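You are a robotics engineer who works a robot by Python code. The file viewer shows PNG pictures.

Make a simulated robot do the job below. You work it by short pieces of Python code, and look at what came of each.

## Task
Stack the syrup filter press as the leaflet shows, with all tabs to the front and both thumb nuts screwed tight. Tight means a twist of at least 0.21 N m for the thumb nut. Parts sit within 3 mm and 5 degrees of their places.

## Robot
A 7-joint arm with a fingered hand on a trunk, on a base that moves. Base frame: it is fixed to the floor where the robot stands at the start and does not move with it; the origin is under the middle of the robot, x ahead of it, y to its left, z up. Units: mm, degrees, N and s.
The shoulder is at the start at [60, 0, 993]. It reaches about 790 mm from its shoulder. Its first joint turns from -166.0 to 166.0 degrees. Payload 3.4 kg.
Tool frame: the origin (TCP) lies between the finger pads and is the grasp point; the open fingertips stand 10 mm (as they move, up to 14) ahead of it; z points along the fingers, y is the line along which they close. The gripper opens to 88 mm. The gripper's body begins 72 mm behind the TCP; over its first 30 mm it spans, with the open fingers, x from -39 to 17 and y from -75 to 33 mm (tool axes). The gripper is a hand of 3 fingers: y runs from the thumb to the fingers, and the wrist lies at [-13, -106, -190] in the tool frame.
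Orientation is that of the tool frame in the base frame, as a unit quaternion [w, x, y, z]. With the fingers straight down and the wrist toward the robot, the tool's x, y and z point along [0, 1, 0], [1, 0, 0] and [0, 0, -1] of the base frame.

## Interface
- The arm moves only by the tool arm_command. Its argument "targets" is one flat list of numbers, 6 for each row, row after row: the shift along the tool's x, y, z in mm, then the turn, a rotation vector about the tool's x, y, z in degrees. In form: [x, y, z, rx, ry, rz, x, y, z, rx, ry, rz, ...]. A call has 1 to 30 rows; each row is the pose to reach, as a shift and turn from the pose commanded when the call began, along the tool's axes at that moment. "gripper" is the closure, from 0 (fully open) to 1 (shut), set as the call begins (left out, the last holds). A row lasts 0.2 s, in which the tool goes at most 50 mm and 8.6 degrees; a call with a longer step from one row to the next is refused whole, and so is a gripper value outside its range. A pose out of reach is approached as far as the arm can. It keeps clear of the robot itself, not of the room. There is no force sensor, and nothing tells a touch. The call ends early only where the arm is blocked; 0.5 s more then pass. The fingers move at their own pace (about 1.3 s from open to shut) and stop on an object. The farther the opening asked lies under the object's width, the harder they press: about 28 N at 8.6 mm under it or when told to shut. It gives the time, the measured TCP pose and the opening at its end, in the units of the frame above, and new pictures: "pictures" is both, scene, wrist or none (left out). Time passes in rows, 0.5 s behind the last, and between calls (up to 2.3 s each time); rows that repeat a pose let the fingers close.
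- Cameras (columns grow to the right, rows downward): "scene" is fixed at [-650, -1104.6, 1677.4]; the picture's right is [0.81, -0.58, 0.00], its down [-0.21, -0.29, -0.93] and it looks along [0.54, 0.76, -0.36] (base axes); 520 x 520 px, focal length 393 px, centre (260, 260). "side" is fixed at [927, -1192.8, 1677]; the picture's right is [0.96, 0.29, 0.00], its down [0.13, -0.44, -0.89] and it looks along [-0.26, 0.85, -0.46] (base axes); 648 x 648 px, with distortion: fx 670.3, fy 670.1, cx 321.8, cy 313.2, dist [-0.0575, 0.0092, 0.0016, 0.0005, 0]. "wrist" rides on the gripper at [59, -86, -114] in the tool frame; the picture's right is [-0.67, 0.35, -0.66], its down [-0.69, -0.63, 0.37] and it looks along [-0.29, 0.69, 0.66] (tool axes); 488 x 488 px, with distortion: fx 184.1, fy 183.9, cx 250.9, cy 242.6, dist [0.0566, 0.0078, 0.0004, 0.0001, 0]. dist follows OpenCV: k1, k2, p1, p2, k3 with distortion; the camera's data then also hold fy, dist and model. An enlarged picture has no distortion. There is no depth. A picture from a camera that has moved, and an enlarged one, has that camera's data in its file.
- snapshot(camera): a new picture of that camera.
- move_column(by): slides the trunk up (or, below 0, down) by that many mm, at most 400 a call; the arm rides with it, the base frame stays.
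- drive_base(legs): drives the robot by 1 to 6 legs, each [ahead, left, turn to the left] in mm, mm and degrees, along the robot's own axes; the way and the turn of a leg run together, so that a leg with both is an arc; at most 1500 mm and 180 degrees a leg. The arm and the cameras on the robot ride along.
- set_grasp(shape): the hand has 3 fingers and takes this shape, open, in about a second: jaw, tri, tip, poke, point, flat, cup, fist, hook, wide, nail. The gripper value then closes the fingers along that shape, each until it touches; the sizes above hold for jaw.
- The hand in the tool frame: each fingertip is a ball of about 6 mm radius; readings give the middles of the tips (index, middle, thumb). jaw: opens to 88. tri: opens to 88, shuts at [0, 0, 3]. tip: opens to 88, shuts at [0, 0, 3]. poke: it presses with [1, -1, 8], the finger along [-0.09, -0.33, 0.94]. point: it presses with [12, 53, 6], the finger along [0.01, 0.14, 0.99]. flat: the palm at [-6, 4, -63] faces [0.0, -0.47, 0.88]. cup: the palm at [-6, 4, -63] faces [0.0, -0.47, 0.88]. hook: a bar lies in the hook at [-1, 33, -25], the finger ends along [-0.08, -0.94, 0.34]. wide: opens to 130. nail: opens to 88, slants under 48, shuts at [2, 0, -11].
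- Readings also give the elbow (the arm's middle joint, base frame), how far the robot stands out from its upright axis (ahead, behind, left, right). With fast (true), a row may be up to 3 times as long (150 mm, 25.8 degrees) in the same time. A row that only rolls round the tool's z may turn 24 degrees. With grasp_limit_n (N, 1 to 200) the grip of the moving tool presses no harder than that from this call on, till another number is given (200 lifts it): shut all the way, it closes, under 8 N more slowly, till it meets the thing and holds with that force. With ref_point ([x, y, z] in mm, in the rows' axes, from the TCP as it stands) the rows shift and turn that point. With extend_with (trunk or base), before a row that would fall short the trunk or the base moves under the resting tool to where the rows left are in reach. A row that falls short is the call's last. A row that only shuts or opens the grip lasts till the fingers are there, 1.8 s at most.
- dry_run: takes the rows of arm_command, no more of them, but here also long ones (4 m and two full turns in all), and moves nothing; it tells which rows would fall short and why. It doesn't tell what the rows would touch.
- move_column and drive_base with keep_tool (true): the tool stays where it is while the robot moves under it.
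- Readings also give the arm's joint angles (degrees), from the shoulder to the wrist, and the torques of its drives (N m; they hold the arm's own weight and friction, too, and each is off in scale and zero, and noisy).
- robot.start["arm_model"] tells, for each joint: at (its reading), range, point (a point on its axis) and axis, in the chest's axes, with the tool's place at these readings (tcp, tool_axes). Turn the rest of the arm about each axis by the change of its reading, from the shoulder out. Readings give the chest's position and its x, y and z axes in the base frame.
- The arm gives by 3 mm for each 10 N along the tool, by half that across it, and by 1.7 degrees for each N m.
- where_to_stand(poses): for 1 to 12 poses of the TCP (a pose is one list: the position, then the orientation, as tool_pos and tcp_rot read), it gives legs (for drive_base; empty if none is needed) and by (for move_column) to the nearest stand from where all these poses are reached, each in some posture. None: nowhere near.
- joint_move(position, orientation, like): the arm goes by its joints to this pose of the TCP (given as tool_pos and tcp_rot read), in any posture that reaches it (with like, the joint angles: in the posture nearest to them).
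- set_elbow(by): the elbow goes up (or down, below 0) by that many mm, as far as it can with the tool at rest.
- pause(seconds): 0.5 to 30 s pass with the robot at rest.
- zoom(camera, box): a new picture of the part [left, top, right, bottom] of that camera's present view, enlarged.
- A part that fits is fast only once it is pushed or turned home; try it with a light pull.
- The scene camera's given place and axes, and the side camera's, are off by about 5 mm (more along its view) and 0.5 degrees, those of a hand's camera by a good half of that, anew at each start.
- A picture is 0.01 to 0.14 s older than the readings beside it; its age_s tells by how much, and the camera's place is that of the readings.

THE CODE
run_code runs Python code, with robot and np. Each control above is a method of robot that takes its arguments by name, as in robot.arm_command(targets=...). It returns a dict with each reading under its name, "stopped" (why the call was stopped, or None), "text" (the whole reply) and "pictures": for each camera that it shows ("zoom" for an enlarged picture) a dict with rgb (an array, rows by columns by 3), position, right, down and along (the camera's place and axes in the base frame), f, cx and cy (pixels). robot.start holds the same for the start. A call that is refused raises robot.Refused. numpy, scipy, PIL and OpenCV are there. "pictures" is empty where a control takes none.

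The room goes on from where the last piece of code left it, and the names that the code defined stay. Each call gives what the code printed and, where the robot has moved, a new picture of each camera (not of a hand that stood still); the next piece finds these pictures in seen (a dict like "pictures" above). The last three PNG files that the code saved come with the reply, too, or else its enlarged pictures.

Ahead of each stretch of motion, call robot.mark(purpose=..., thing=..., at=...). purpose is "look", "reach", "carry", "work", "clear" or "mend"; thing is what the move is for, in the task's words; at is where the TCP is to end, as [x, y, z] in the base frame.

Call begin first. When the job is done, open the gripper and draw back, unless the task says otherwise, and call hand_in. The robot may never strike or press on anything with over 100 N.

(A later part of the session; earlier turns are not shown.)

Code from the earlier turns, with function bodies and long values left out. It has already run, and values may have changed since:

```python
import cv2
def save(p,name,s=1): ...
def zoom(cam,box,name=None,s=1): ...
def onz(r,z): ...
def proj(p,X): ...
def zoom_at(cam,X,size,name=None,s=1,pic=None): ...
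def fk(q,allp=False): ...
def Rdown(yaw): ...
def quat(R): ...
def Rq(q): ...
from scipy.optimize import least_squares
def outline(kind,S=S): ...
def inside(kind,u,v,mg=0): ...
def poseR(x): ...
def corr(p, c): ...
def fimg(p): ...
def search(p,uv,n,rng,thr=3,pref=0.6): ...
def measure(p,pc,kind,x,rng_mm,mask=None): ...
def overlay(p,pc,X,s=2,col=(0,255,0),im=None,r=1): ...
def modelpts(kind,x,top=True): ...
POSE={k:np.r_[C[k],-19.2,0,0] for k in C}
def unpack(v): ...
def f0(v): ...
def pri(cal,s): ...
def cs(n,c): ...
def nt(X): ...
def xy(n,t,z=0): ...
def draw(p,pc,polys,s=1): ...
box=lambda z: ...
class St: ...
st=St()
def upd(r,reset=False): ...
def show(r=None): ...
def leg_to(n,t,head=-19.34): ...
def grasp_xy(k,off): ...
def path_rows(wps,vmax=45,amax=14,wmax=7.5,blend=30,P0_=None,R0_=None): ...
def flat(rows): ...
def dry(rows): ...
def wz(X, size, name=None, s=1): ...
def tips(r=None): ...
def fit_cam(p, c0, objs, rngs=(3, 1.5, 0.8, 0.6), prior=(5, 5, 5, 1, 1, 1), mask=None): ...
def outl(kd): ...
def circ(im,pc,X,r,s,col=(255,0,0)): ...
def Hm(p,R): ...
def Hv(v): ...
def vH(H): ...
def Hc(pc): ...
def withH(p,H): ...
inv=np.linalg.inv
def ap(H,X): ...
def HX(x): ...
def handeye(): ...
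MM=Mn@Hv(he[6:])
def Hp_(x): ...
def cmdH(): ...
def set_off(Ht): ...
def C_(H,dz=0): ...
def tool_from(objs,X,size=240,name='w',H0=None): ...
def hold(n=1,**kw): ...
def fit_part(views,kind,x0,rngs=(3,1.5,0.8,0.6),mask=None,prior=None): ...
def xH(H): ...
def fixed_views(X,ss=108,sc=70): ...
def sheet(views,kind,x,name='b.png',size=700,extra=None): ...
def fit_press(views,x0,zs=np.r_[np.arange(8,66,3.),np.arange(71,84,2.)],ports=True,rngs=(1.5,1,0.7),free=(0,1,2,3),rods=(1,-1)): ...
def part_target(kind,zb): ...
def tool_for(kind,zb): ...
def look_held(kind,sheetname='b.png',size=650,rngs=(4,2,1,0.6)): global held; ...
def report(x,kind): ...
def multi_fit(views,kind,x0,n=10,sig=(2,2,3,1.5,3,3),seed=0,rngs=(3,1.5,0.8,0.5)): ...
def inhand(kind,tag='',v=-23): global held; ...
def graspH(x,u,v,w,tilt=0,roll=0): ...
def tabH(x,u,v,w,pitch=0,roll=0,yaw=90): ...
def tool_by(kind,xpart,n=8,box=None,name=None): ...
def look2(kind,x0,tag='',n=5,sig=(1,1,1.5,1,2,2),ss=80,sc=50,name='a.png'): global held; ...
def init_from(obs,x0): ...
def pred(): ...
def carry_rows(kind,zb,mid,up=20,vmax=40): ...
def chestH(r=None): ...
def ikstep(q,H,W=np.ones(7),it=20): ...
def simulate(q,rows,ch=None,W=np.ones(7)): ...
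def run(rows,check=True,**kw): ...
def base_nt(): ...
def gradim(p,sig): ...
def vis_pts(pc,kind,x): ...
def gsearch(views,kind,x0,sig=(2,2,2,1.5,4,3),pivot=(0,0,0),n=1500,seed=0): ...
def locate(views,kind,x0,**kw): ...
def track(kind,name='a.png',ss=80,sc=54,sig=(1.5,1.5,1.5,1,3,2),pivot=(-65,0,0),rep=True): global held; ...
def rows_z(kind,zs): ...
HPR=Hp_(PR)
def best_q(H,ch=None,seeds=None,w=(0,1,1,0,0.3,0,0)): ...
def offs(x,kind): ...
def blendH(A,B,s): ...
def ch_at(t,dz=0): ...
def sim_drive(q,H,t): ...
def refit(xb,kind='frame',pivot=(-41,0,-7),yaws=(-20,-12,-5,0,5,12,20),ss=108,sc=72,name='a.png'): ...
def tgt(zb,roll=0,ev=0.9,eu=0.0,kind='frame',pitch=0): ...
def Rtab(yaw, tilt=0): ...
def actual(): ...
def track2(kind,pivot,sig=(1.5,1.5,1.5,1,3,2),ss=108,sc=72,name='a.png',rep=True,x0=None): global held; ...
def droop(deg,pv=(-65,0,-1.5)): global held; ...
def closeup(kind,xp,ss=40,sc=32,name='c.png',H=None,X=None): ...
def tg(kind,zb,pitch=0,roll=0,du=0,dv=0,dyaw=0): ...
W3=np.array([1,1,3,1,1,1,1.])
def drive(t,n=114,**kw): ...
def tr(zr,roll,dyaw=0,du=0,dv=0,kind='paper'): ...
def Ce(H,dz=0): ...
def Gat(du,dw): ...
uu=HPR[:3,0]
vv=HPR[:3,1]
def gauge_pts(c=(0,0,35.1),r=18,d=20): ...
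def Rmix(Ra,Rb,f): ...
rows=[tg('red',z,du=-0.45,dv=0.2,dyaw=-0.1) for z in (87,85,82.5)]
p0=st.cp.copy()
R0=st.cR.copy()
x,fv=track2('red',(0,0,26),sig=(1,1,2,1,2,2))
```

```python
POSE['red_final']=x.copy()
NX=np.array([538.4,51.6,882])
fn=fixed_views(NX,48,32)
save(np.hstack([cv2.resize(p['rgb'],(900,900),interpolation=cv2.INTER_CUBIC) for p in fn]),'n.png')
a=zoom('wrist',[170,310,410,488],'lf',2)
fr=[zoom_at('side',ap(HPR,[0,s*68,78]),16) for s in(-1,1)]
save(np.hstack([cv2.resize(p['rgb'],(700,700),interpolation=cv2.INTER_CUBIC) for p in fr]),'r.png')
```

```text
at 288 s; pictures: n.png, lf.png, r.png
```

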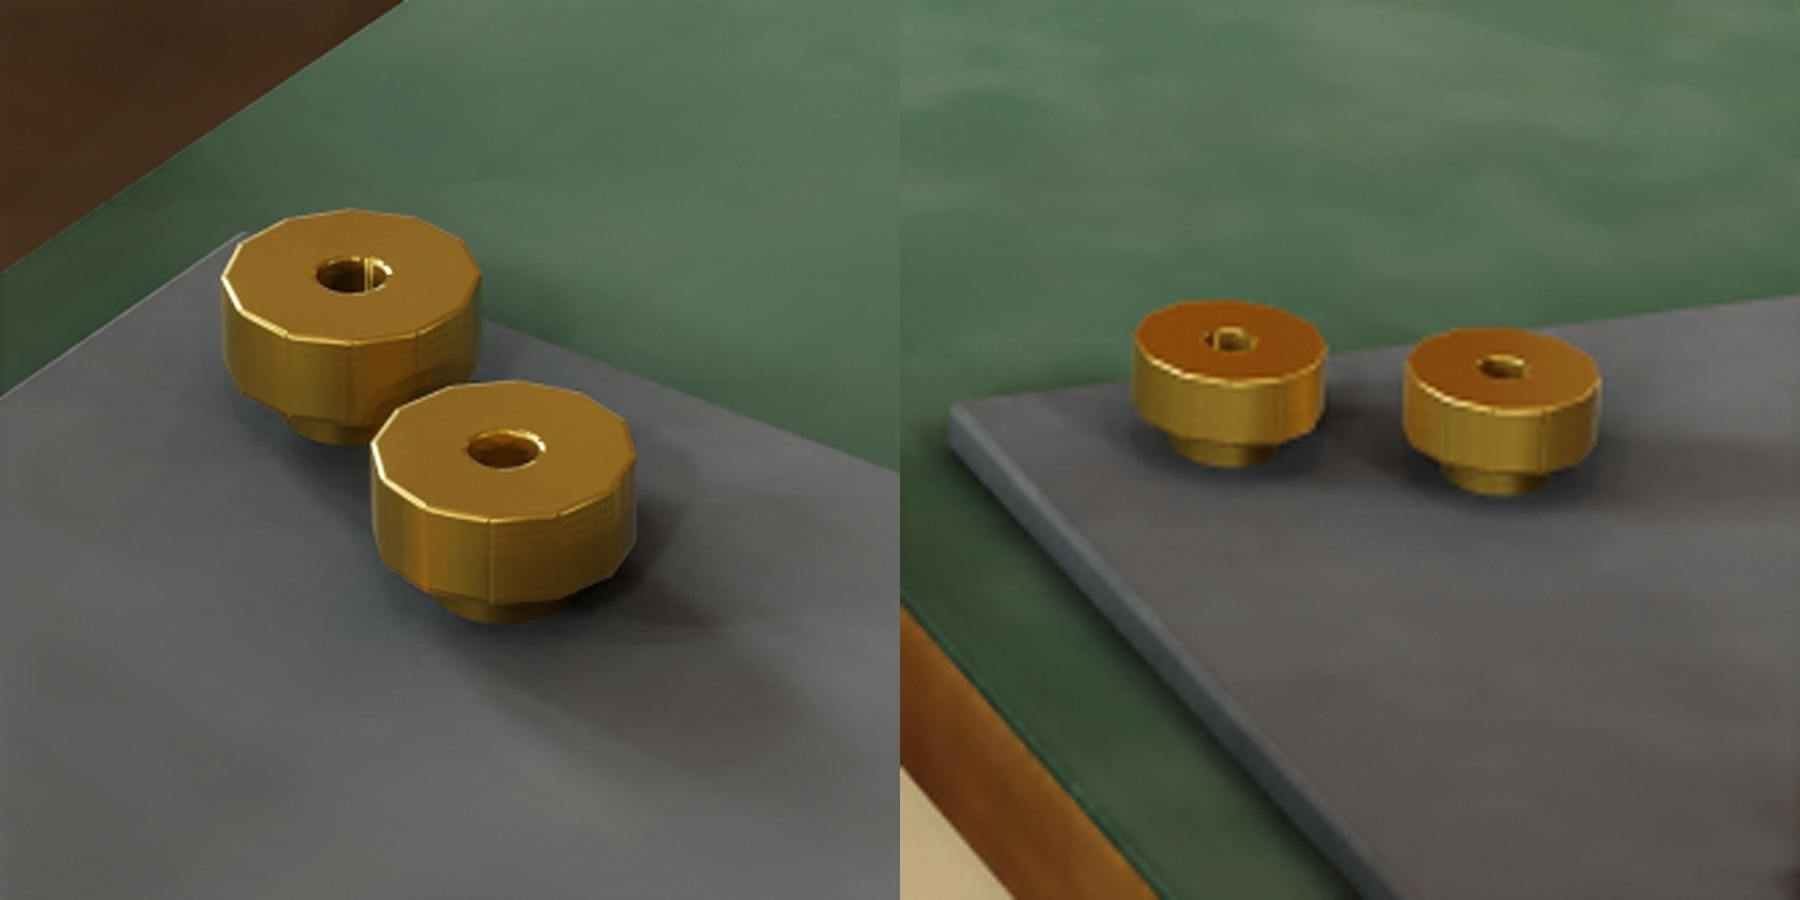

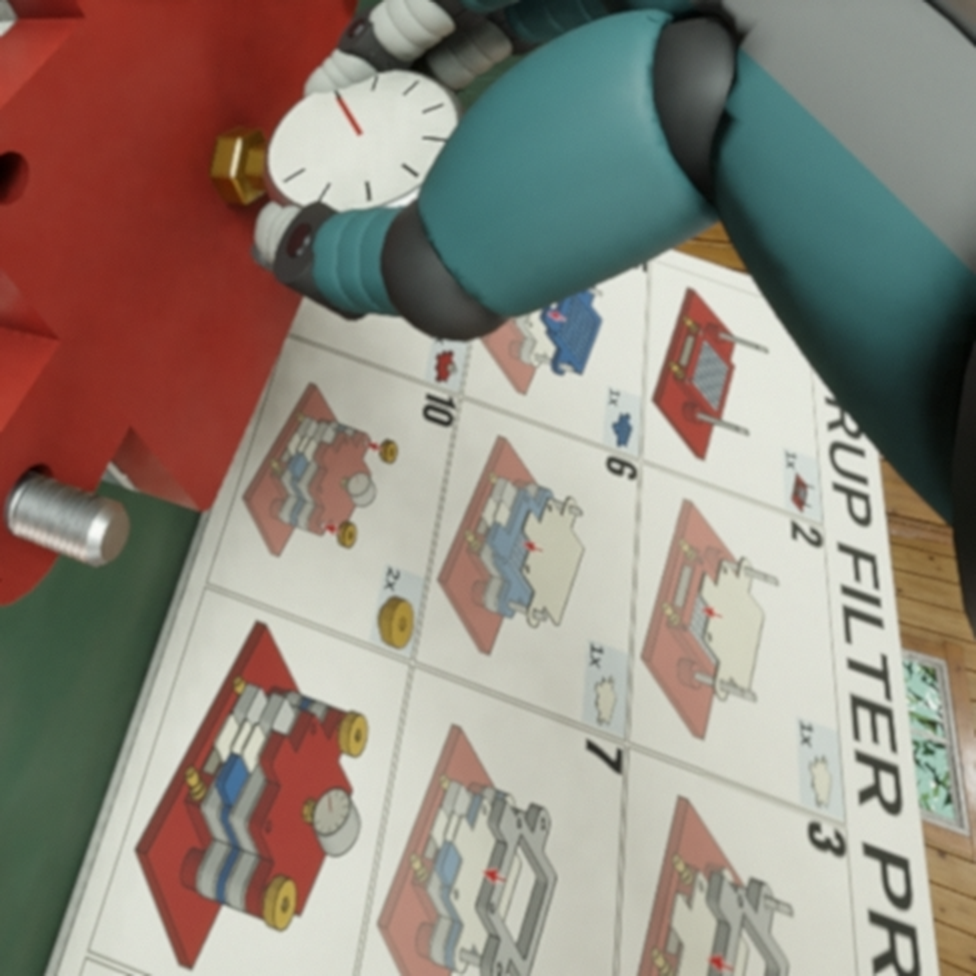

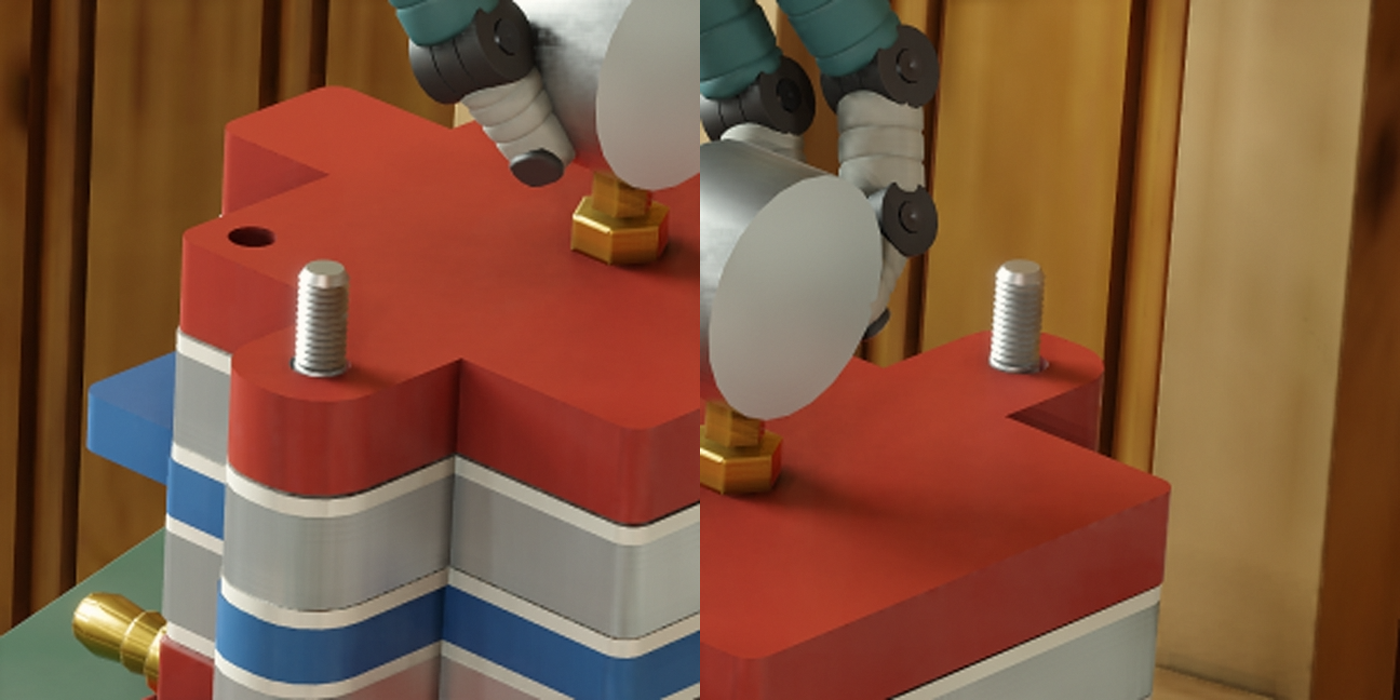

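```python
NS=np.array([15.5,12.,9.,19.5,4.4])  # circumradius, head height, collar radius, whole height, hole radius
def nut_sel(pc,x,ns=None,hole=True):
    ns=NS if ns is None else ns;H=Hp_(x);cl=ap(inv(H),pc['position']);az=np.arctan2(cl[1],cl[0]);el=np.arctan2(cl[2],np.hypot(cl[0],cl[1]));sel=[]
    for k in range(12):
        a=np.radians(30*k);f=np.cos(a-az)     # flats face 30k degrees
        for s in(-0.6,-0.2,0.2,0.6):
            if f<-0.1: sel.append(('t',a,s))
            if f>0.25: sel.append(('b',a,s));sel.append(('n',a,s))
    cs=np.radians(15+30*np.arange(12));sd=np.sin(cs-az)
    for a in(cs[sd.argmax()],cs[sd.argmin()]):
        for s in np.linspace(0.15,0.85,6): sel.append(('v',a,s))
    if hole:
        for a in np.radians(np.arange(0,360,24)): sel.append(('h',a,0))
    for da in np.radians(np.arange(-70,71,14)):
        a=az+da;p=np.array([np.cos(a),np.sin(a)])*ns[2]+(ns[3]-ns[1])/np.tan(el)*np.array([np.cos(az),np.sin(az)])
        if np.linalg.norm(p)>ns[0]+1: sel.append(('c',a,0))
    return sel
def nut_geom(sel,x,ns):
    R,hh,rc,ht,rh=ns;X=[];T=[];ap_=R*np.cos(np.radians(15));hw=R*np.sin(np.radians(15))
    for k,a,s in sel:
        e=np.array([np.cos(a),np.sin(a),0]);t=np.array([-e[1],e[0],0]);z=np.array([0,0,1.])
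        if k=='t': X.append(e*(ap_-0.3)+t*s*hw-0.1*z);T.append(t)
        elif k=='n': X.append(e*(ap_-0.2)+t*s*hw-0.2*z);T.append(t)
        elif k=='b': X.append(e*(ap_-0.2)+t*s*hw-(hh-0.2)*z);T.append(t)
        elif k=='v': X.append(e*R-s*hh*z);T.append(z)
        elif k=='h': X.append(e*rh);T.append(t)
        elif k=='c': X.append(e*rc-ht*z);T.append(t)
    H=Hp_(x);return ap(H,np.array(X)),np.array(T)@H[:3,:3].T
def fit_nut(views,x0,free=(0,1,2,3),shape=False,rngs=(2,1.2,0.8,0.6),hole=True,use='tvbhc',prior=(5,5,5,20,5,5)):
    x=np.array(x0,float);ns=NS.copy();free=list(free)
    for rng in rngs:
        ob=[]
        for pc in views:
            sel=[s for s in nut_sel(pc,x,ns,hole) if s[0] in use];X,Tg=nut_geom(sel,x,ns);uv=proj(pc,X);t=proj(pc,X+0.1*Tg)-uv;t/=np.linalg.norm(t,axis=1)[:,None];n=np.stack([t[:,1],-t[:,0]],-1)
            sc=pc['f']/np.median((X-pc['position'])@pc['along']);m,ok,g=search(pc,uv,n,max(2,rng*sc));ob.append((pc,sel,m,n,ok,sc))
        def un(v):
            xx=x.copy();xx[free]=v[:len(free)];return xx,(v[len(free):] if shape else ns)
        def f(v):
            xx,s_=un(v);r=[(xx-x0)/np.array(prior),(s_-NS)/1.0]
            for pc,sel,m,n,ok,sc in ob:
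                e=((proj(pc,nut_geom(sel,xx,s_)[0])-m)*n).sum(1)[ok]/max(0.6,rng*sc/4);r.append(np.sign(e)*np.sqrt(np.log1p(e*e)))
            return np.concatenate(r)
        x,ns=un(least_squares(f,np.r_[x[free],ns if shape else []],max_nfev=20).x)
    q=[]
    for pc,sel,m,n,ok,sc in ob:
        e=((proj(pc,nut_geom(sel,x,ns)[0])-m)*n).sum(1)[ok];q.append((int((abs(e)<0.25*sc).sum()),len(sel)))
    return x,ns,q
def best_nut(views,x0,yaws=(0,10,20),dzs=(0,),**kw):
    out=[]
    for dz in dzs:
        for y in yaws:
            xi=np.array(x0,float);xi[3]+=y;xi[2]+=dz;out.append(fit_nut(views,xi,**kw))
    return max(out,key=lambda o:sum(a for a,b in o[2]))
def nut_sheet(views,xs,name='n.png',size=900,extra=None):
    ims=[]
    for pc in views:
        s=size/pc['rgb'].shape[0];im=cv2.resize(pc['rgb'],None,fx=s,fy=s,interpolation=cv2.INTER_CUBIC)
        for x in xs: overlay(pc,pc,nut_geom(nut_sel(pc,x),x,NS)[0],s,(0,255,0),im,r=1.3)
        if extra is not None: overlay(pc,pc,extra,s,(255,0,255),im,r=3)
        ims.append(im)
    save(np.hstack(ims),name)
r1=best_nut(fn,[523.4,68.5,890.9,0,0,0],shape=True);r2=best_nut(fn,[553.4,34.7,890.9,0,0,0],shape=True)
print(r1);print(r2)
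NS=(r1[1]+r2[1])/2
r1=best_nut(fn,r1[0]);r2=best_nut(fn,r2[0]);print(r1,r2)
nut_sheet(fn,[r1[0],r2[0]])
```

```text
(array([523.49,  67.93, 890.83,   5.12,   0.  ,   0.  ]), array([16.05, 12.08,  8.84, 19.32,  4.52]), [(58, 82), (67, 82)])
(array([553.24,  34.12, 890.78,  -5.5 ,   0.  ,   0.  ]), array([16.12, 12.5 ,  8.96, 19.2 ,  4.51]), [(72, 80), (70, 82)])
(array([523.45,  67.84, 890.87,   3.9 ,   0.  ,   0.  ]), array([16.09, 12.29,  8.9 , 19.26,  4.51]), [(64, 80), (66, 82)]) (array([553.23,  34.08, 890.77,  -5.7 ,   0.  ,   0.  ]), array([16.09, 12.29,  8.9 , 19.26,  4.51]), [(71, 80), (67, 82)])
at 288 s; pictures: n.png
```

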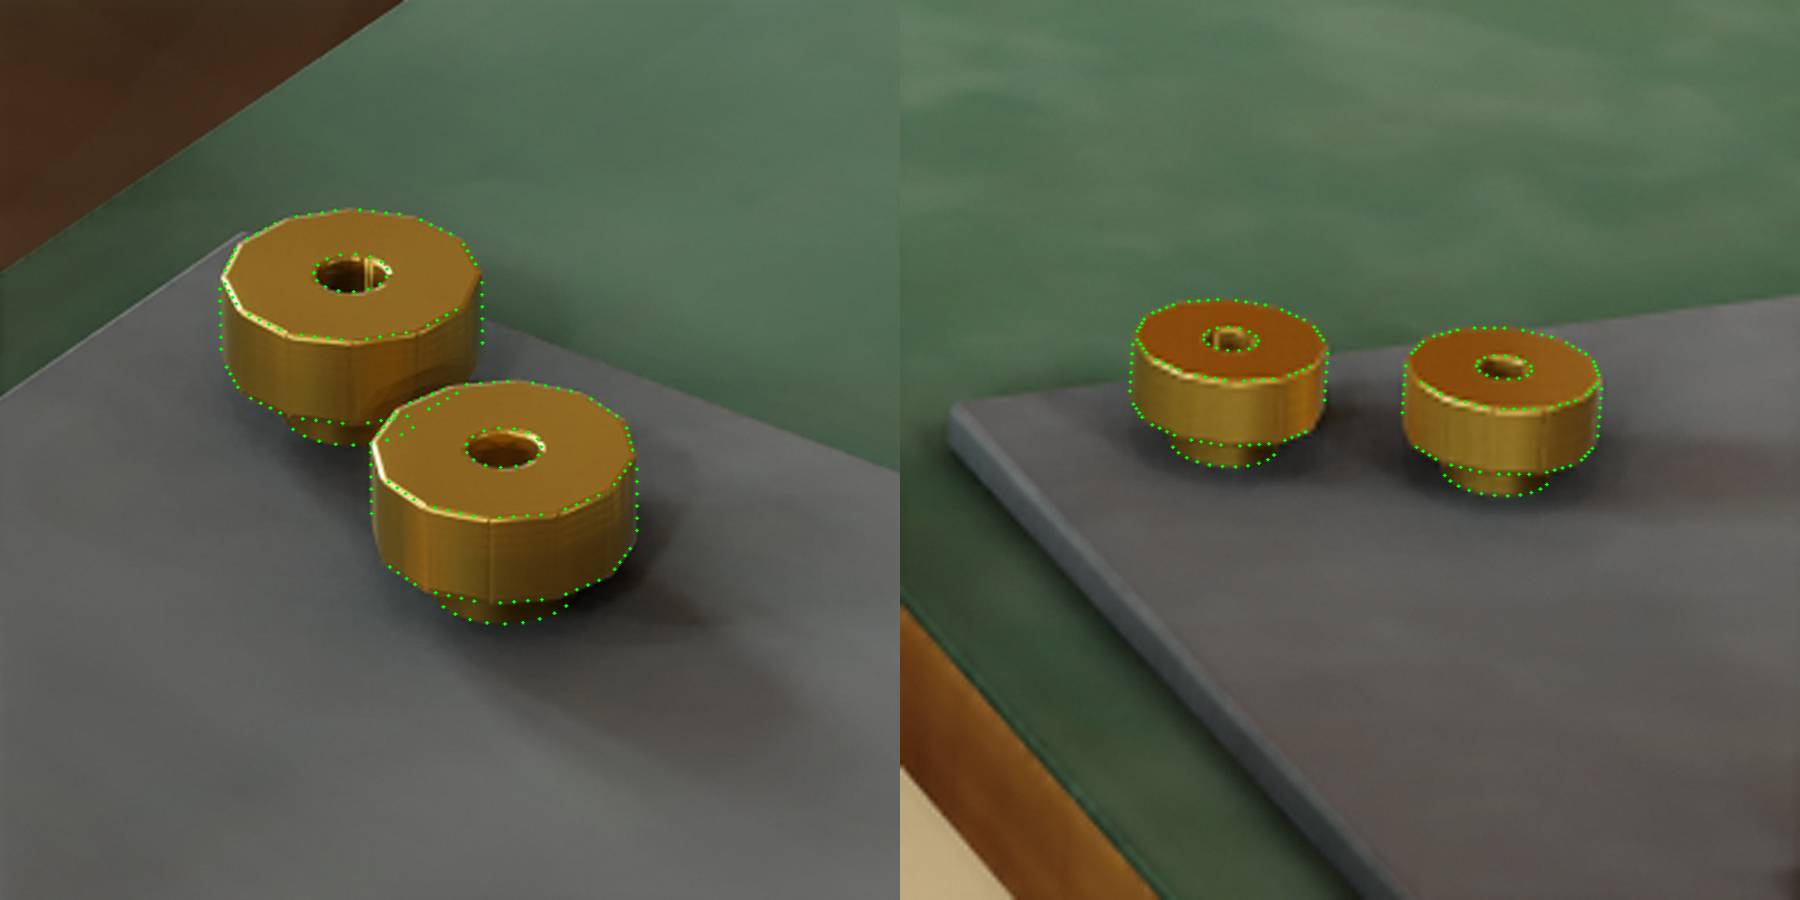

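```python
POSE['n1']=r1[0];POSE['n2']=r2[0];NS=np.array([16.05,12.2,8.9,19.2,4.5])
ROD={'R':ap(HPR,[0,-68,86]),'L':ap(HPR,[0,68,86])}
print(ROD,nt(ROD['R']),nt(ROD['L']),st.r['robot x, y, heading'],base_nt())
for t in (300,360,420,480):
    for k in 'RL':
        ch=ch_at(t);P=ROD[k]+[0,0,8]
        d=nt(P-ap(ch,[60,0,0]));az=np.degrees(np.arctan2(d[1],d[0]))
        q0=best_q(Hm(P,Rtab(az)),ch)
        print('t',t,k,'az',round(az),'dist',round(np.hypot(d[0],d[1])))
        up=simulate(q0,[(P,Rtab(az+a)) for a in range(0,181,10)],ch,W3);dn=simulate(q0,[(P,Rtab(az-a)) for a in range(0,181,10)],ch,W3)
        A=np.vstack([up[::-1],dn[1:]]);hs=az+np.arange(180,-181,-10)
        print(np.c_[hs,A,np.r_[0,abs(np.diff(A[:,:7],axis=0)).max(1)]][::3].round(0).astype(int))
```

```text
{'R': array([653.47, 325.87, 984.39]), 'L': array([726.  , 440.92, 984.39])} [508.68 523.89 984.39] [539.01 656.47 984.39] [158.7, 98.4, -19.5] [117.16 145.4    0.  ]
Traceback (most recent call last):
  File "code161", line 9, in <module>
    q0=best_q(Hm(P,Rtab(az)),ch)
  File "code56", line 13, in best_q
    return min(out,key=lambda q:abs(q[2])+0.2*abs(q[6])+0.2*abs(q[4]))
ValueError: min() iterable argument is empty
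at 288 s; pictures: none, as the robot has not moved
```

```python
def any_q(H,ch):
    Hl=inv(ch)@H;wr=ap(Hl,[-13,-106,-190])-[60,0,0];az=-np.degrees(np.arctan2(wr[1],wr[0]));out=[]
    for j5 in(-120,-40,40,120):
        for j6 in(-40,40):
            for j7 in (-120,0,120):
                q,e=ikstep([az,20,0,100,j5,j6,j7],Hl,W=np.array([1,1,300,1,1,1,1.]),it=120)
                if e<0.5 and not any(abs(q-o).max()<15 for o in out): out.append(q)
    return out
for t in (300,400):
    for k in 'RL':
        ch=ch_at(t);P=ROD[k]+[0,0,8]
        d=nt(P-ap(ch,[60,0,0]));az=np.degrees(np.arctan2(d[1],d[0]))
        print('t',t,k,'az',round(az),'dist',round(np.hypot(d[0],d[1])))
        for a in(90,0,-90): print(a,np.round(any_q(Hm(P,Rtab(az+a)),ch)).astype(int).tolist())
```

```text
t 300 R az 33 dist 401
90 [[-19, 25, 0, 96, -142, -73, 60], [-19, 25, 0, 96, 37, 73, -120]]
0 [[-31, 0, 0, 130, 6, 13, -8]]
-90 [[-49, 21, 0, 103, -38, 72, 122], [-49, 21, 0, 103, 142, -72, -58]]
t 300 L az 44 dist 508
90 [[-33, 50, 0, 55, -143, -84, 72], [-33, 50, 0, 55, 36, 84, -108]]
0 [[-42, 21, 0, 103, 3, 20, -4]]
-90 [[-56, 43, 0, 67, -37, 81, 112], [-56, 43, 0, 67, 143, -81, -68], [-72, 46, -27, 67, -18, 76, 103]]
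t 400 R az 20 dist 356
90 [[-4, 17, 0, 108, -142, -71, 56], [-4, 17, 0, 108, 38, 71, -124]]
0 [[-17, -10, 0, 140, 8, 13, -10]]
-90 [[-37, 12, 0, 114, -38, 70, 126], [-37, 12, 0, 114, 142, -70, -54]]
t 400 L az 35 dist 445
90 [[-22, 34, 0, 82, -143, -77, 64], [-22, 34, 0, 82, 37, 76, -116]]
0 [[-33, 8, 0, 119, 5, 15, -6]]
-90 [[-49, 29, 0, 90, -37, 75, 119], [-49, 29, 0, 90, 143, -75, -61]]
at 288 s; pictures: none, as the robot has not moved
```

```python
for t in (240,300,360):
    for k in 'RL':
        ch=ch_at(t);P=ROD[k]+[0,0,4]
        d=nt(P-ap(ch,[60,0,0]));az=np.degrees(np.arctan2(d[1],d[0]))
        q0=min(any_q(Hm(P,Rtab(az)),ch),key=lambda q:abs(q[2])+abs(q[4])+abs(q[6]))
        print('t',t,k,'az',round(az),'dist',round(np.hypot(d[0],d[1])))
        up=simulate(q0,[(P,Rtab(az+a)) for a in range(0,161,10)],ch,W3);dn=simulate(q0,[(P,Rtab(az-a)) for a in range(0,161,10)],ch,W3)
        A=np.vstack([up[::-1],dn[1:]]);hs=az+np.arange(160,-161,-10)
        print(np.c_[hs,A,np.r_[0,abs(np.diff(A[:,:7],axis=0)).max(1)]][::2].round(0).astype(int))
```

```text
t 240 R az 40 dist 437
[[ 200  -31   55   14   50    2  111 -157    0    0]
 [ 180  -27   51   14   57   12  103 -142    0    7]
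 [ 160  -23   45   13   67   20   92 -130    0    6]
 [ 140  -19   37   12   79   28   80 -119    0    6]
 [ 120  -17   30   11   91   35   66 -109    0    7]
 [ 100  -17   22   11  102   41   52  -98    0    7]
 [  80  -19   15   10  111   45   38  -84    0    7]
 [  60  -24   10    8  118   41   23  -62    0   13]
 [  40  -38    7    0  121    5   14   -7    0   34]
 [  20  -54    8  -10  121  -39   21   57    0   26]
 [   0  -60   12  -11  116  -46   36   84    0   11]
 [ -20  -63   18  -11  108  -43   51   99    0    7]
 [ -40  -64   25  -12   98  -36   65  111    0    7]
 [ -60  -63   32  -12   87  -28   78  122    0    7]
 [ -80  -60   40  -13   75  -20   90  133    0    6]
 [-100  -57   47  -14   63  -11  101  145    0    6]
 [-120  -52   52  -14   54   -1  110  160    0    8]]
t 240 L az 49 dist 552
[[ 209  -39   75   19   15    7  113 -128   55    0]
 [ 189  -38   74   20   15   11  111 -118   50    5]
 [ 169  -36   74   21   15   13  105 -109   33    5]
 [ 149  -35   74   21   15   15   99 -100   15    4]
 [ 129  -30   62   21   38   19   81  -91    0   23]
 [ 109  -26   48   20   62   23   60  -80    0   10]
 [  89  -27   39   18   76   24   43  -64    0    8]
 [  69  -33   33   13   86   18   30  -40    0   13]
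 [  49  -47   30    0   90    2   23   -3    0   20]
 [  29  -62   31  -13   89  -16   27   36    0   19]
 [   9  -70   35  -20   83  -24   39   63    0   12]
 [ -11  -73   43  -23   72  -23   55   81    0    8]
 [ -31  -72   52  -24   56  -19   74   94    0   10]
 [ -51  -64   71  -24   22  -13  100  104    0   22]
 [ -71  -61   77  -23   10  -10  111  113   21    5]
 [ -91  -60   77  -23   10   -7  115  123   35    5]
 [-111  -59   77  -22   10   -3  115  133   37    5]]
t 300 R az 33 dist 401
[[ 193  -28   43    5   68    8  104 -162    0    0]
 [ 173  -24   40    4   73   18   98 -148    0    7]
 [ 153  -21   35    3   81   26   89 -136    0    6]
 [ 133  -19   29    1   91   34   79 -125    0    6]
 [ 113  -18   22    1  101   41   67 -115    0    6]
 [  93  -18   15    0  111   47   53 -104    0    7]
 [  73  -21    9    0  120   51   39  -90    0    7]
 [  53  -25    3    0  127   47   24  -68    0   13]
 [  33  -31    0    0  130    7   13   -8    0   38]
 [  13  -37    1    1  129  -45   21   63    0   27]
 [  -7  -42    5    2  125  -52   37   90    0   11]
 [ -27  -45   11    3  117  -48   52  105    0    7]
 [ -47  -47   18    2  108  -42   66  117    0    7]
 [ -67  -47   25    2   98  -35   78  129    0    6]
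 [ -87  -45   31    1   87  -27   88  140    0    6]
 [-107  -43   37    0   78  -18   97  152    0    6]
 [-127  -40   41   -1   71   -8  103  166    0    7]]
t 300 L az 44 dist 508
[[ 204  -36   73   20   17    3  113 -140   18    0]
 [ 184  -34   73   21   17    7  113 -129   13    6]
 [ 164  -32   73   21   17   11  111 -119    8    5]
 [ 144  -25   58   22   45   17   90 -108    0   16]
 [ 124  -20   47   21   65   23   71  -97    0    9]
 [ 104  -18   38   20   80   28   55  -85    0    8]
 [  84  -20   30   18   91   30   39  -71    0    8]
 [  64  -26   24   14   99   25   26  -46    0   14]
 [  44  -42   21    0  103    3   19   -4    0   23]
 [  24  -60   22  -15  102  -22   23   42    0   21]
 [   4  -69   26  -21   97  -31   36   70    0   12]
 [ -16  -72   33  -23   88  -29   51   87    0    8]
 [ -36  -72   41  -24   75  -24   68   99    0    8]
 [ -56  -69   51  -24   59  -17   85  110    0    9]
 [ -76  -62   64  -24   35   -9  104  122    0   13]
 [ -96  -55   75  -23   13   -2  115  135   12    6]
 [-116  -53   75  -23   13    3  115  147   17    6]]
t 360 R az 26 dist 372
[[ 186  -27   36   -6   80   13  100 -167    0    0]
 [ 166  -24   34   -7   84   22   95 -154    0    6]
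 [ 146  -21   29   -8   91   30   88 -142    0    6]
 [ 126  -20   24  -10   99   38   78 -131    0    5]
 [ 106  -19   17  -11  109   44   67 -120    0    6]
 [  86  -20   10  -11  119   49   54 -108    0    7]
 [  66  -22    3  -11  127   53   39  -94    0    8]
 [  46  -25   -3   -9  133   48   23  -70    0   14]
 [  26  -23   -6    0  137    8   12  -10    0   38]
 [   6  -17   -5   14  136  -43   20   63    0   29]
 [ -14  -20   -1   17  132  -52   36   91    0   12]
 [ -34  -24    5   18  124  -50   52  108    0    8]
 [ -54  -26   13   18  115  -45   67  122    0    7]
 [ -74  -26   20   17  106  -39   79  134    0    6]
 [ -94  -26   26   16   97  -32   88  146    0    6]
 [-114  -24   32   15   88  -23   96  159    0    6]
 [-134  -22   35   14   82  -14  100  172    0    7]]
t 360 L az 39 dist 469
[[ 199  -33   73   18   17   -2  114 -155   46    0]
 [ 179  -27   64   19   34    7  113 -138    0   17]
 [ 159  -21   54   19   51   15   98 -124    0    8]
 [ 139  -16   46   18   66   22   83 -113    0    8]
 [ 119  -14   37   18   80   29   67 -103    0    8]
 [  99  -13   29   17   93   35   52  -92    0    7]
 [  79  -15   22   16  103   38   38  -78    0    8]
 [  59  -20   16   12  110   33   24  -54    0   14]
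 [  39  -37   13    0  114    4   16   -6    0   28]
 [  19  -56   14  -14  113  -31   21   50    0   24]
 [  -1  -64   18  -18  108  -39   35   78    0   12]
 [ -21  -67   24  -19  100  -36   50   93    0    7]
 [ -41  -67   32  -20   89  -30   65  105    0    7]
 [ -61  -65   40  -20   76  -22   80  116    0    7]
 [ -81  -61   49  -21   62  -14   94  127    0    7]
 [-101  -56   58  -21   46   -5  108  140    0    8]
 [-121  -48   69  -20   25    5  115  158   30   12]]
at 288 s; pictures: none, as the robot has not moved
```

```python
st.dp=np.array([-1.5,3.6,-1.2])
p0=st.cp.copy();R0=st.cR.copy()
def nutH(x,heading,dz=0,c=(-1.5,0)):
    R=Rtab(heading);return Hm(np.array(x[:3])+[0,0,-3.2+dz]-R@[c[0],c[1],0],R)
Hn=nutH(POSE['n2'],90)
pe=p0-R0[:,2]*55
rowsA=[(p0,R0),(p0-R0[:,2]*2,R0),(p0-R0[:,2]*12,R0),(p0-R0[:,2]*30,R0),(p0-R0[:,2]*47,R0),(pe,R0)]
wps=[(pe-uu*8-vv*45+[0,0,8],Rmix(R0,Hn[:3,:3],0.1)),(xy(525,300,985),Rmix(R0,Hn[:3,:3],0.8)),C_(Hn,40),C_(Hn,4)]
rowsB=path_rows(wps,vmax=45,amax=11,blend=35,P0_=pe)
dry(rowsA+rowsB);print(len(rowsB))
print(simulate(st.r['joint angles'],rowsA+rowsB,W=W3)[::2].round(0))
for p,R in rowsB[:6]: print(ap(inv(HPR),ap(Hm(p-st.dp,R),[[5,30,3],[-9,30,3],[0,-30,3]])).ravel().round(0))
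```

```text
every row is in reach
fingertips at the last pose, as now bent (base frame): [[551.0, 54.0, 888.0], [565.0, 53.0, 887.0], [545.0, 21.0, 889.0]]
14
[[ -40.   30.   19.   95.  -55.   17.   13.    0.]
 [ -40.   28.   20.   95.  -52.   18.   11.    0.]
 [ -40.   24.   23.   95.  -47.   22.    7.    0.]
 [ -38.   21.   24.   97.  -43.   22.    4.    0.]
 [ -27.   13.   30.  108.  -24.   18.  -15.    0.]
 [  -1.    7.   41.  118.   25.   20.  -69.    0.]
 [  15.    6.   41.  121.   44.   33.  -98.    0.]
 [  27.   12.   38.  120.   41.   44. -108.    0.]
 [  35.   20.   35.  120.   35.   49. -116.    0.]
 [  37.   27.   34.  120.   32.   45. -120.    0.]]
[-36.  21. 140. -23.  21. 146. -30. -39. 141.]
[-39.   1. 143. -27.   1. 149. -33. -59. 144.]
[-37. -28. 142. -24. -27. 148. -29. -88. 144.]
[ -22.  -64.  133.   -9.  -63.  138.  -13. -124.  135.]
[  -6. -102.  124.    7. -100.  128.    4. -161.  125.]
[  10. -139.  114.   23. -137.  118.   21. -198.  115.]
at 288 s; pictures: scene, wrist, side
```

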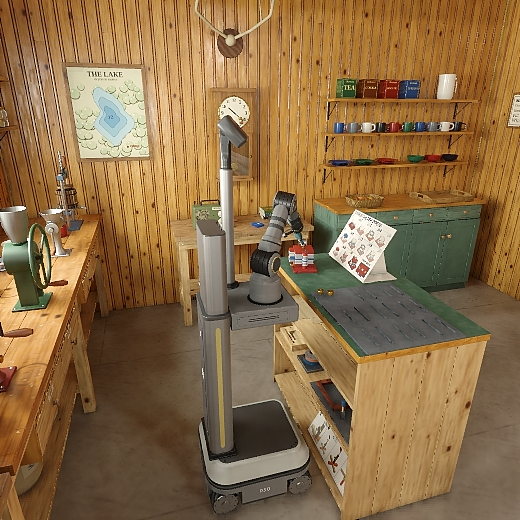

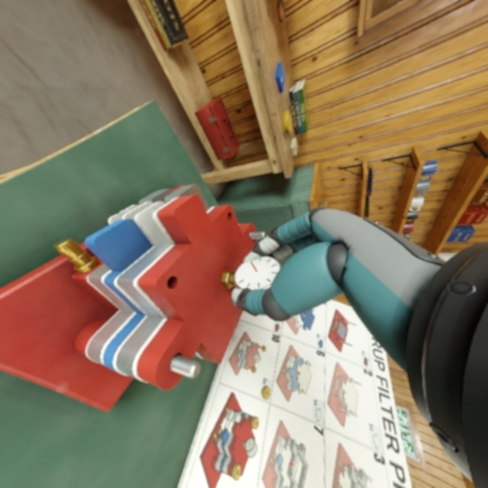

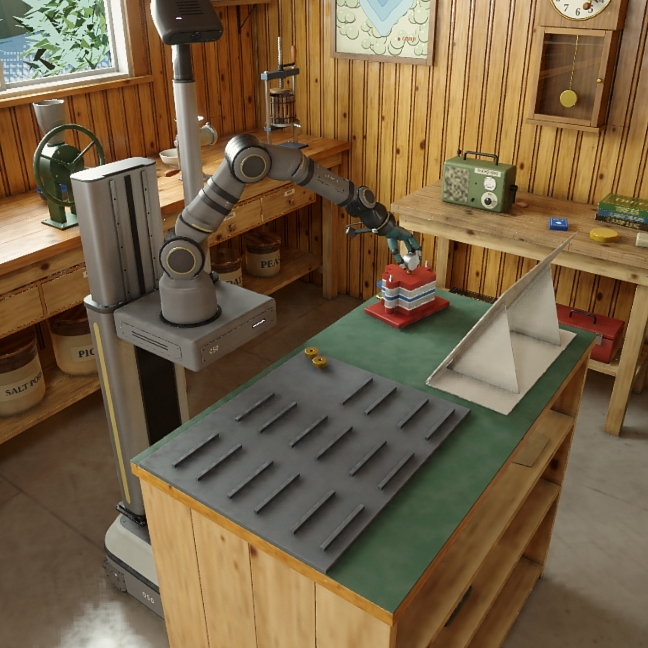

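```python
pe=p0-R0[:,2]*46
robot.mark(purpose='clear',thing='red cover',at=[float(v) for v in pe])
run([(p0,R0),(p0-R0[:,2]*3,R0),(p0-R0[:,2]*16,R0),(p0-R0[:,2]*34,R0),(pe,R0)],gripper=0.42)
robot.mark(purpose='reach',thing='thumb nut 1',at=[float(v) for v in C_(Hn)[0]])
wps=[(pe-uu*4-vv*55+[0,0,5],Rmix(R0,Hn[:3,:3],0.1)),(xy(530,300,975),Rmix(R0,Hn[:3,:3],0.8)),C_(Hn,40),C_(Hn,4)]
run(path_rows(wps,vmax=42,amax=11,blend=35));show()
def tipsT(x): return (actual()[:3,:3].T@(np.array(x[:3])-actual()[:3,3]))
print('nut top in tool',tipsT(POSE['n2']))
fv=fixed_views(POSE['n2'][:3]+[0,0,8],48,32)
nut_sheet(fv,[POSE['n2']],extra=ap(actual(),st.r['fingertips']))
```

```text
{'stopped': None, 'clock': 294.4, 'tool_pos': [550.8, 37.8, 889.7], 'grip_width': 50.3, 'fingertips': [[5.2, 30.9, 2.9], [-9.2, 32.0, 4.4], [0.0, -32.2, 3.0]], 'joint angles': [63.3, 51.3, 66.4, 119.5, -14.1, 40.2, -84.9], 'joint torques': [0.37, -7.08, 3.26, -3.11, 0.35, 0.01, 0.05], 'robot x, y, heading': [158.7, 98.4, -19.5], 'trunk travel left (down, up)': [-568.0, 22.0]}
 err pos [ 0.49 -0.38 -0.67] rot [0.04 0.23 0.  ]
nut top in tool [-0.92  0.2   0.13]
at 294 s; pictures: scene, wrist, side, n.png
```

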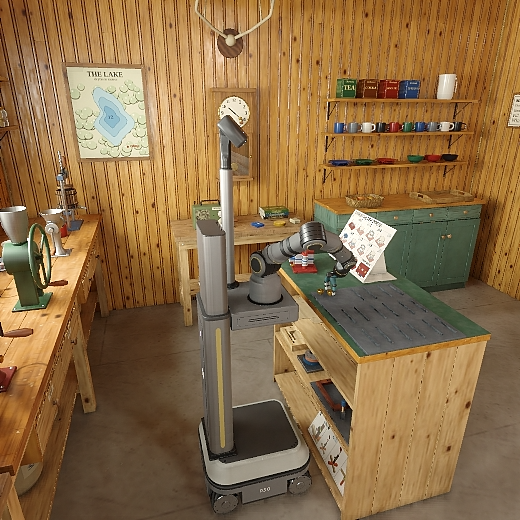

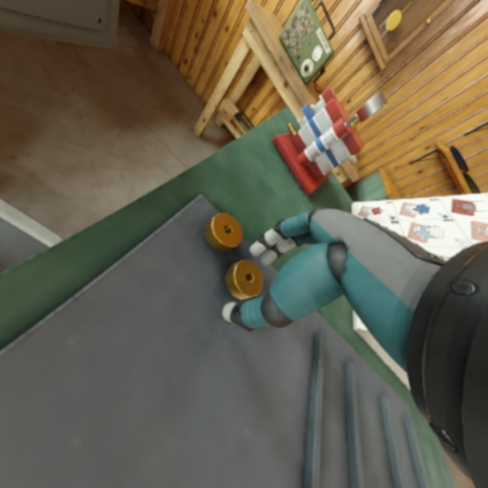

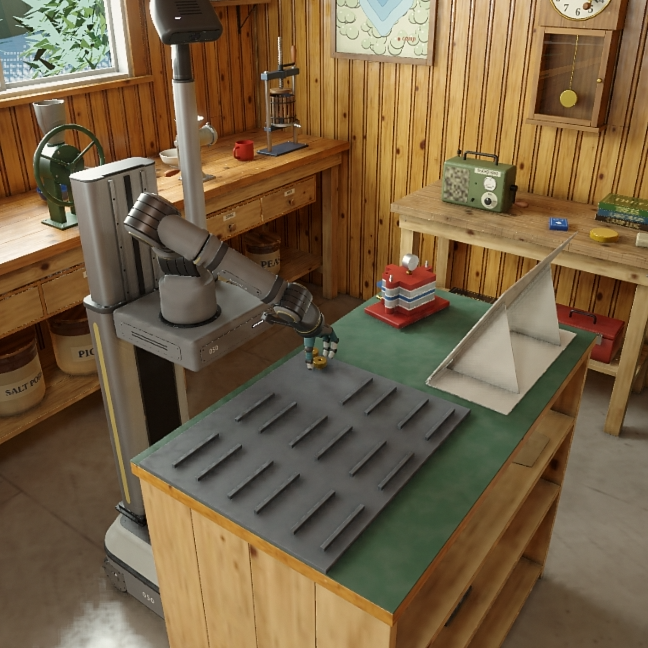

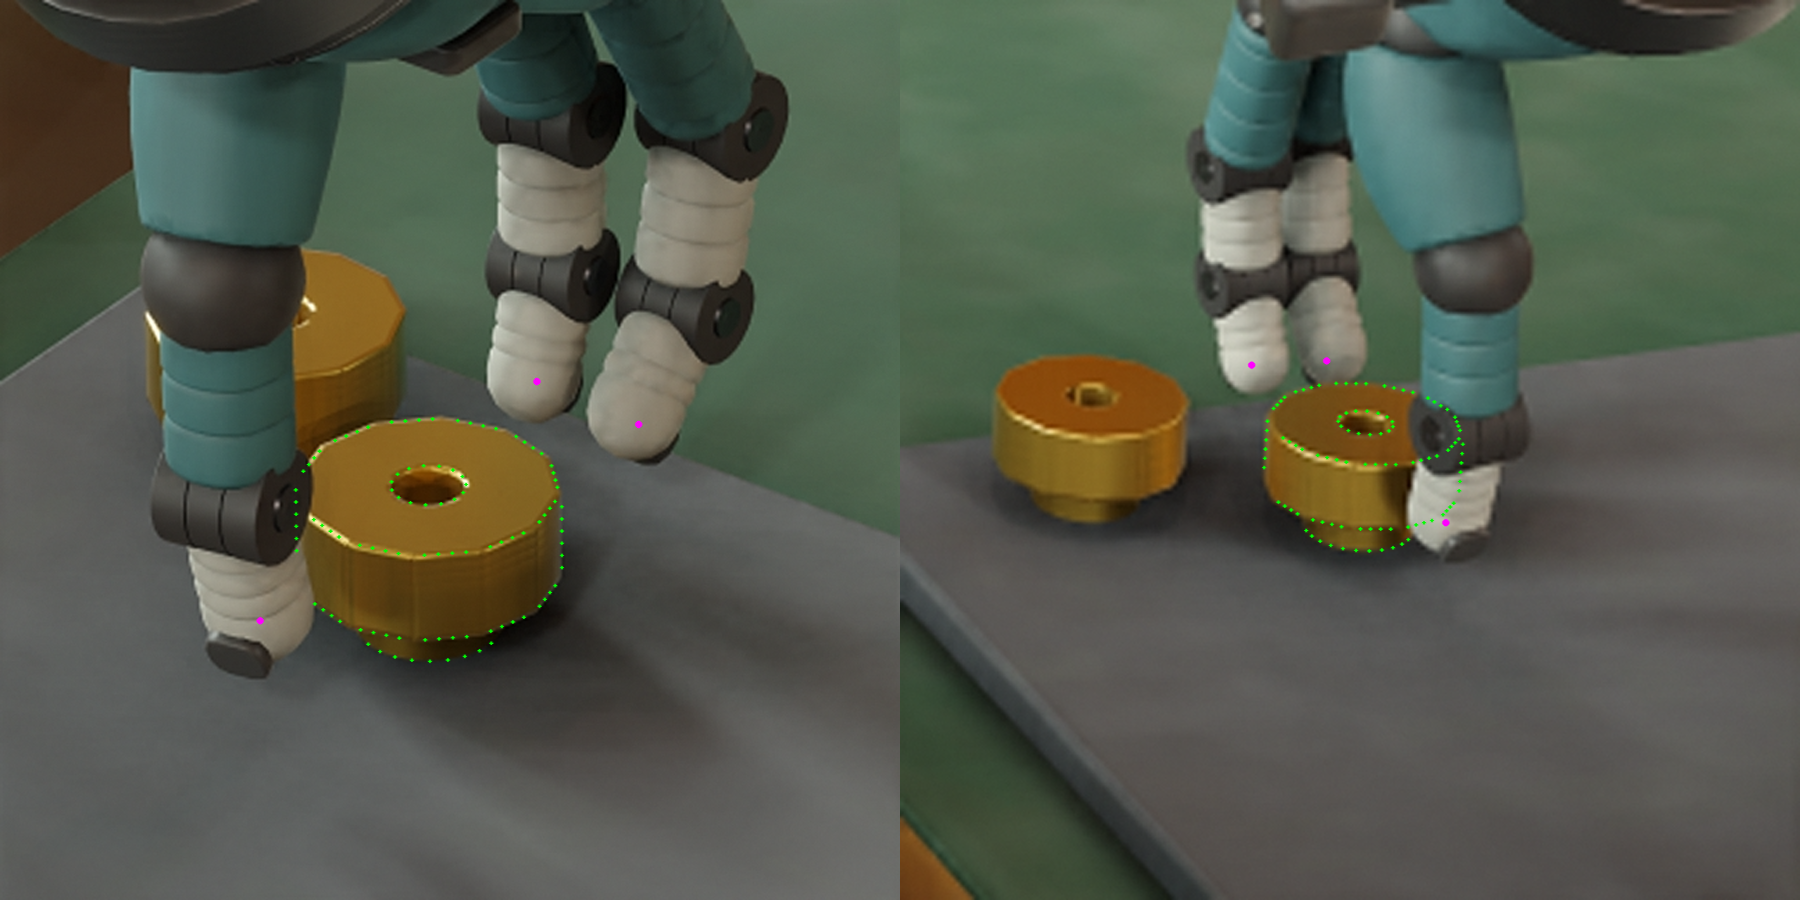

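```python
BN=[204,236,288,320]
def wrist_pc(box=BN):
    p=zoom('wrist',box);return withH(p,MM)       # camera in the tool frame
FL=np.diag([1.,-1,-1])
def wrist_nut(xw,box=BN,name='w.png',**kw):
    # xw: guess in the frame of actual(); returns the fit in that frame
    p=zoom('wrist',box);pc=withH(p,actual()@MM);x,_,q=best_nut([pc],xw,**kw)
    if name: nut_sheet([pc],[x],name,800)
    return x,q,pc
xw,q,pcw=wrist_nut(POSE['n2'],yaws=(0,),free=(0,1,2,3))
print('wrist fit',xw-POSE['n2'],q)
run([(st.cp+[0,0,-2.8]+st.R[:,0]*0.3,st.cR.copy())]*2,gripper=0.72,grasp_limit_n=10);show()
fv=fixed_views(POSE['n2'][:3]+[0,0,8],48,32)
x,_,q=best_nut(fv,POSE['n2'],yaws=(-5,0,5),free=range(6));print(x,q,'in tool',tipsT(x))
nut_sheet(fv,[x],extra=ap(actual(),st.r['fingertips']))
```

```text
wrist fit [-1.19 -0.04  0.23  2.1   0.    0.  ] [(67, 71)]
{'stopped': None, 'clock': 296.1, 'tool_pos': [549.7, 38.2, 887.6], 'grip_width': 26.1, 'fingertips': [[4.2, 17.5, 2.9], [-9.2, 17.9, 2.6], [0.0, -19.4, 1.8]], 'joint angles': [63.0, 51.6, 66.0, 119.6, -14.3, 39.7, -84.9], 'joint torques': [0.85, -7.35, 3.47, -2.82, 0.36, 0.25, -0.02], 'robot x, y, heading': [158.7, 98.4, -19.5], 'trunk travel left (down, up)': [-568.0, 22.0]}
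 err pos [-0.33 -0.08  0.03] rot [0.04 0.23 0.  ]
[553.81  34.75 890.73  -3.5    0.97  -0.82] [(55, 80), (44, 82)] in tool [-2.4   1.01 -1.94]
at 296 s; pictures: scene, wrist, side, w.png, n.png
```

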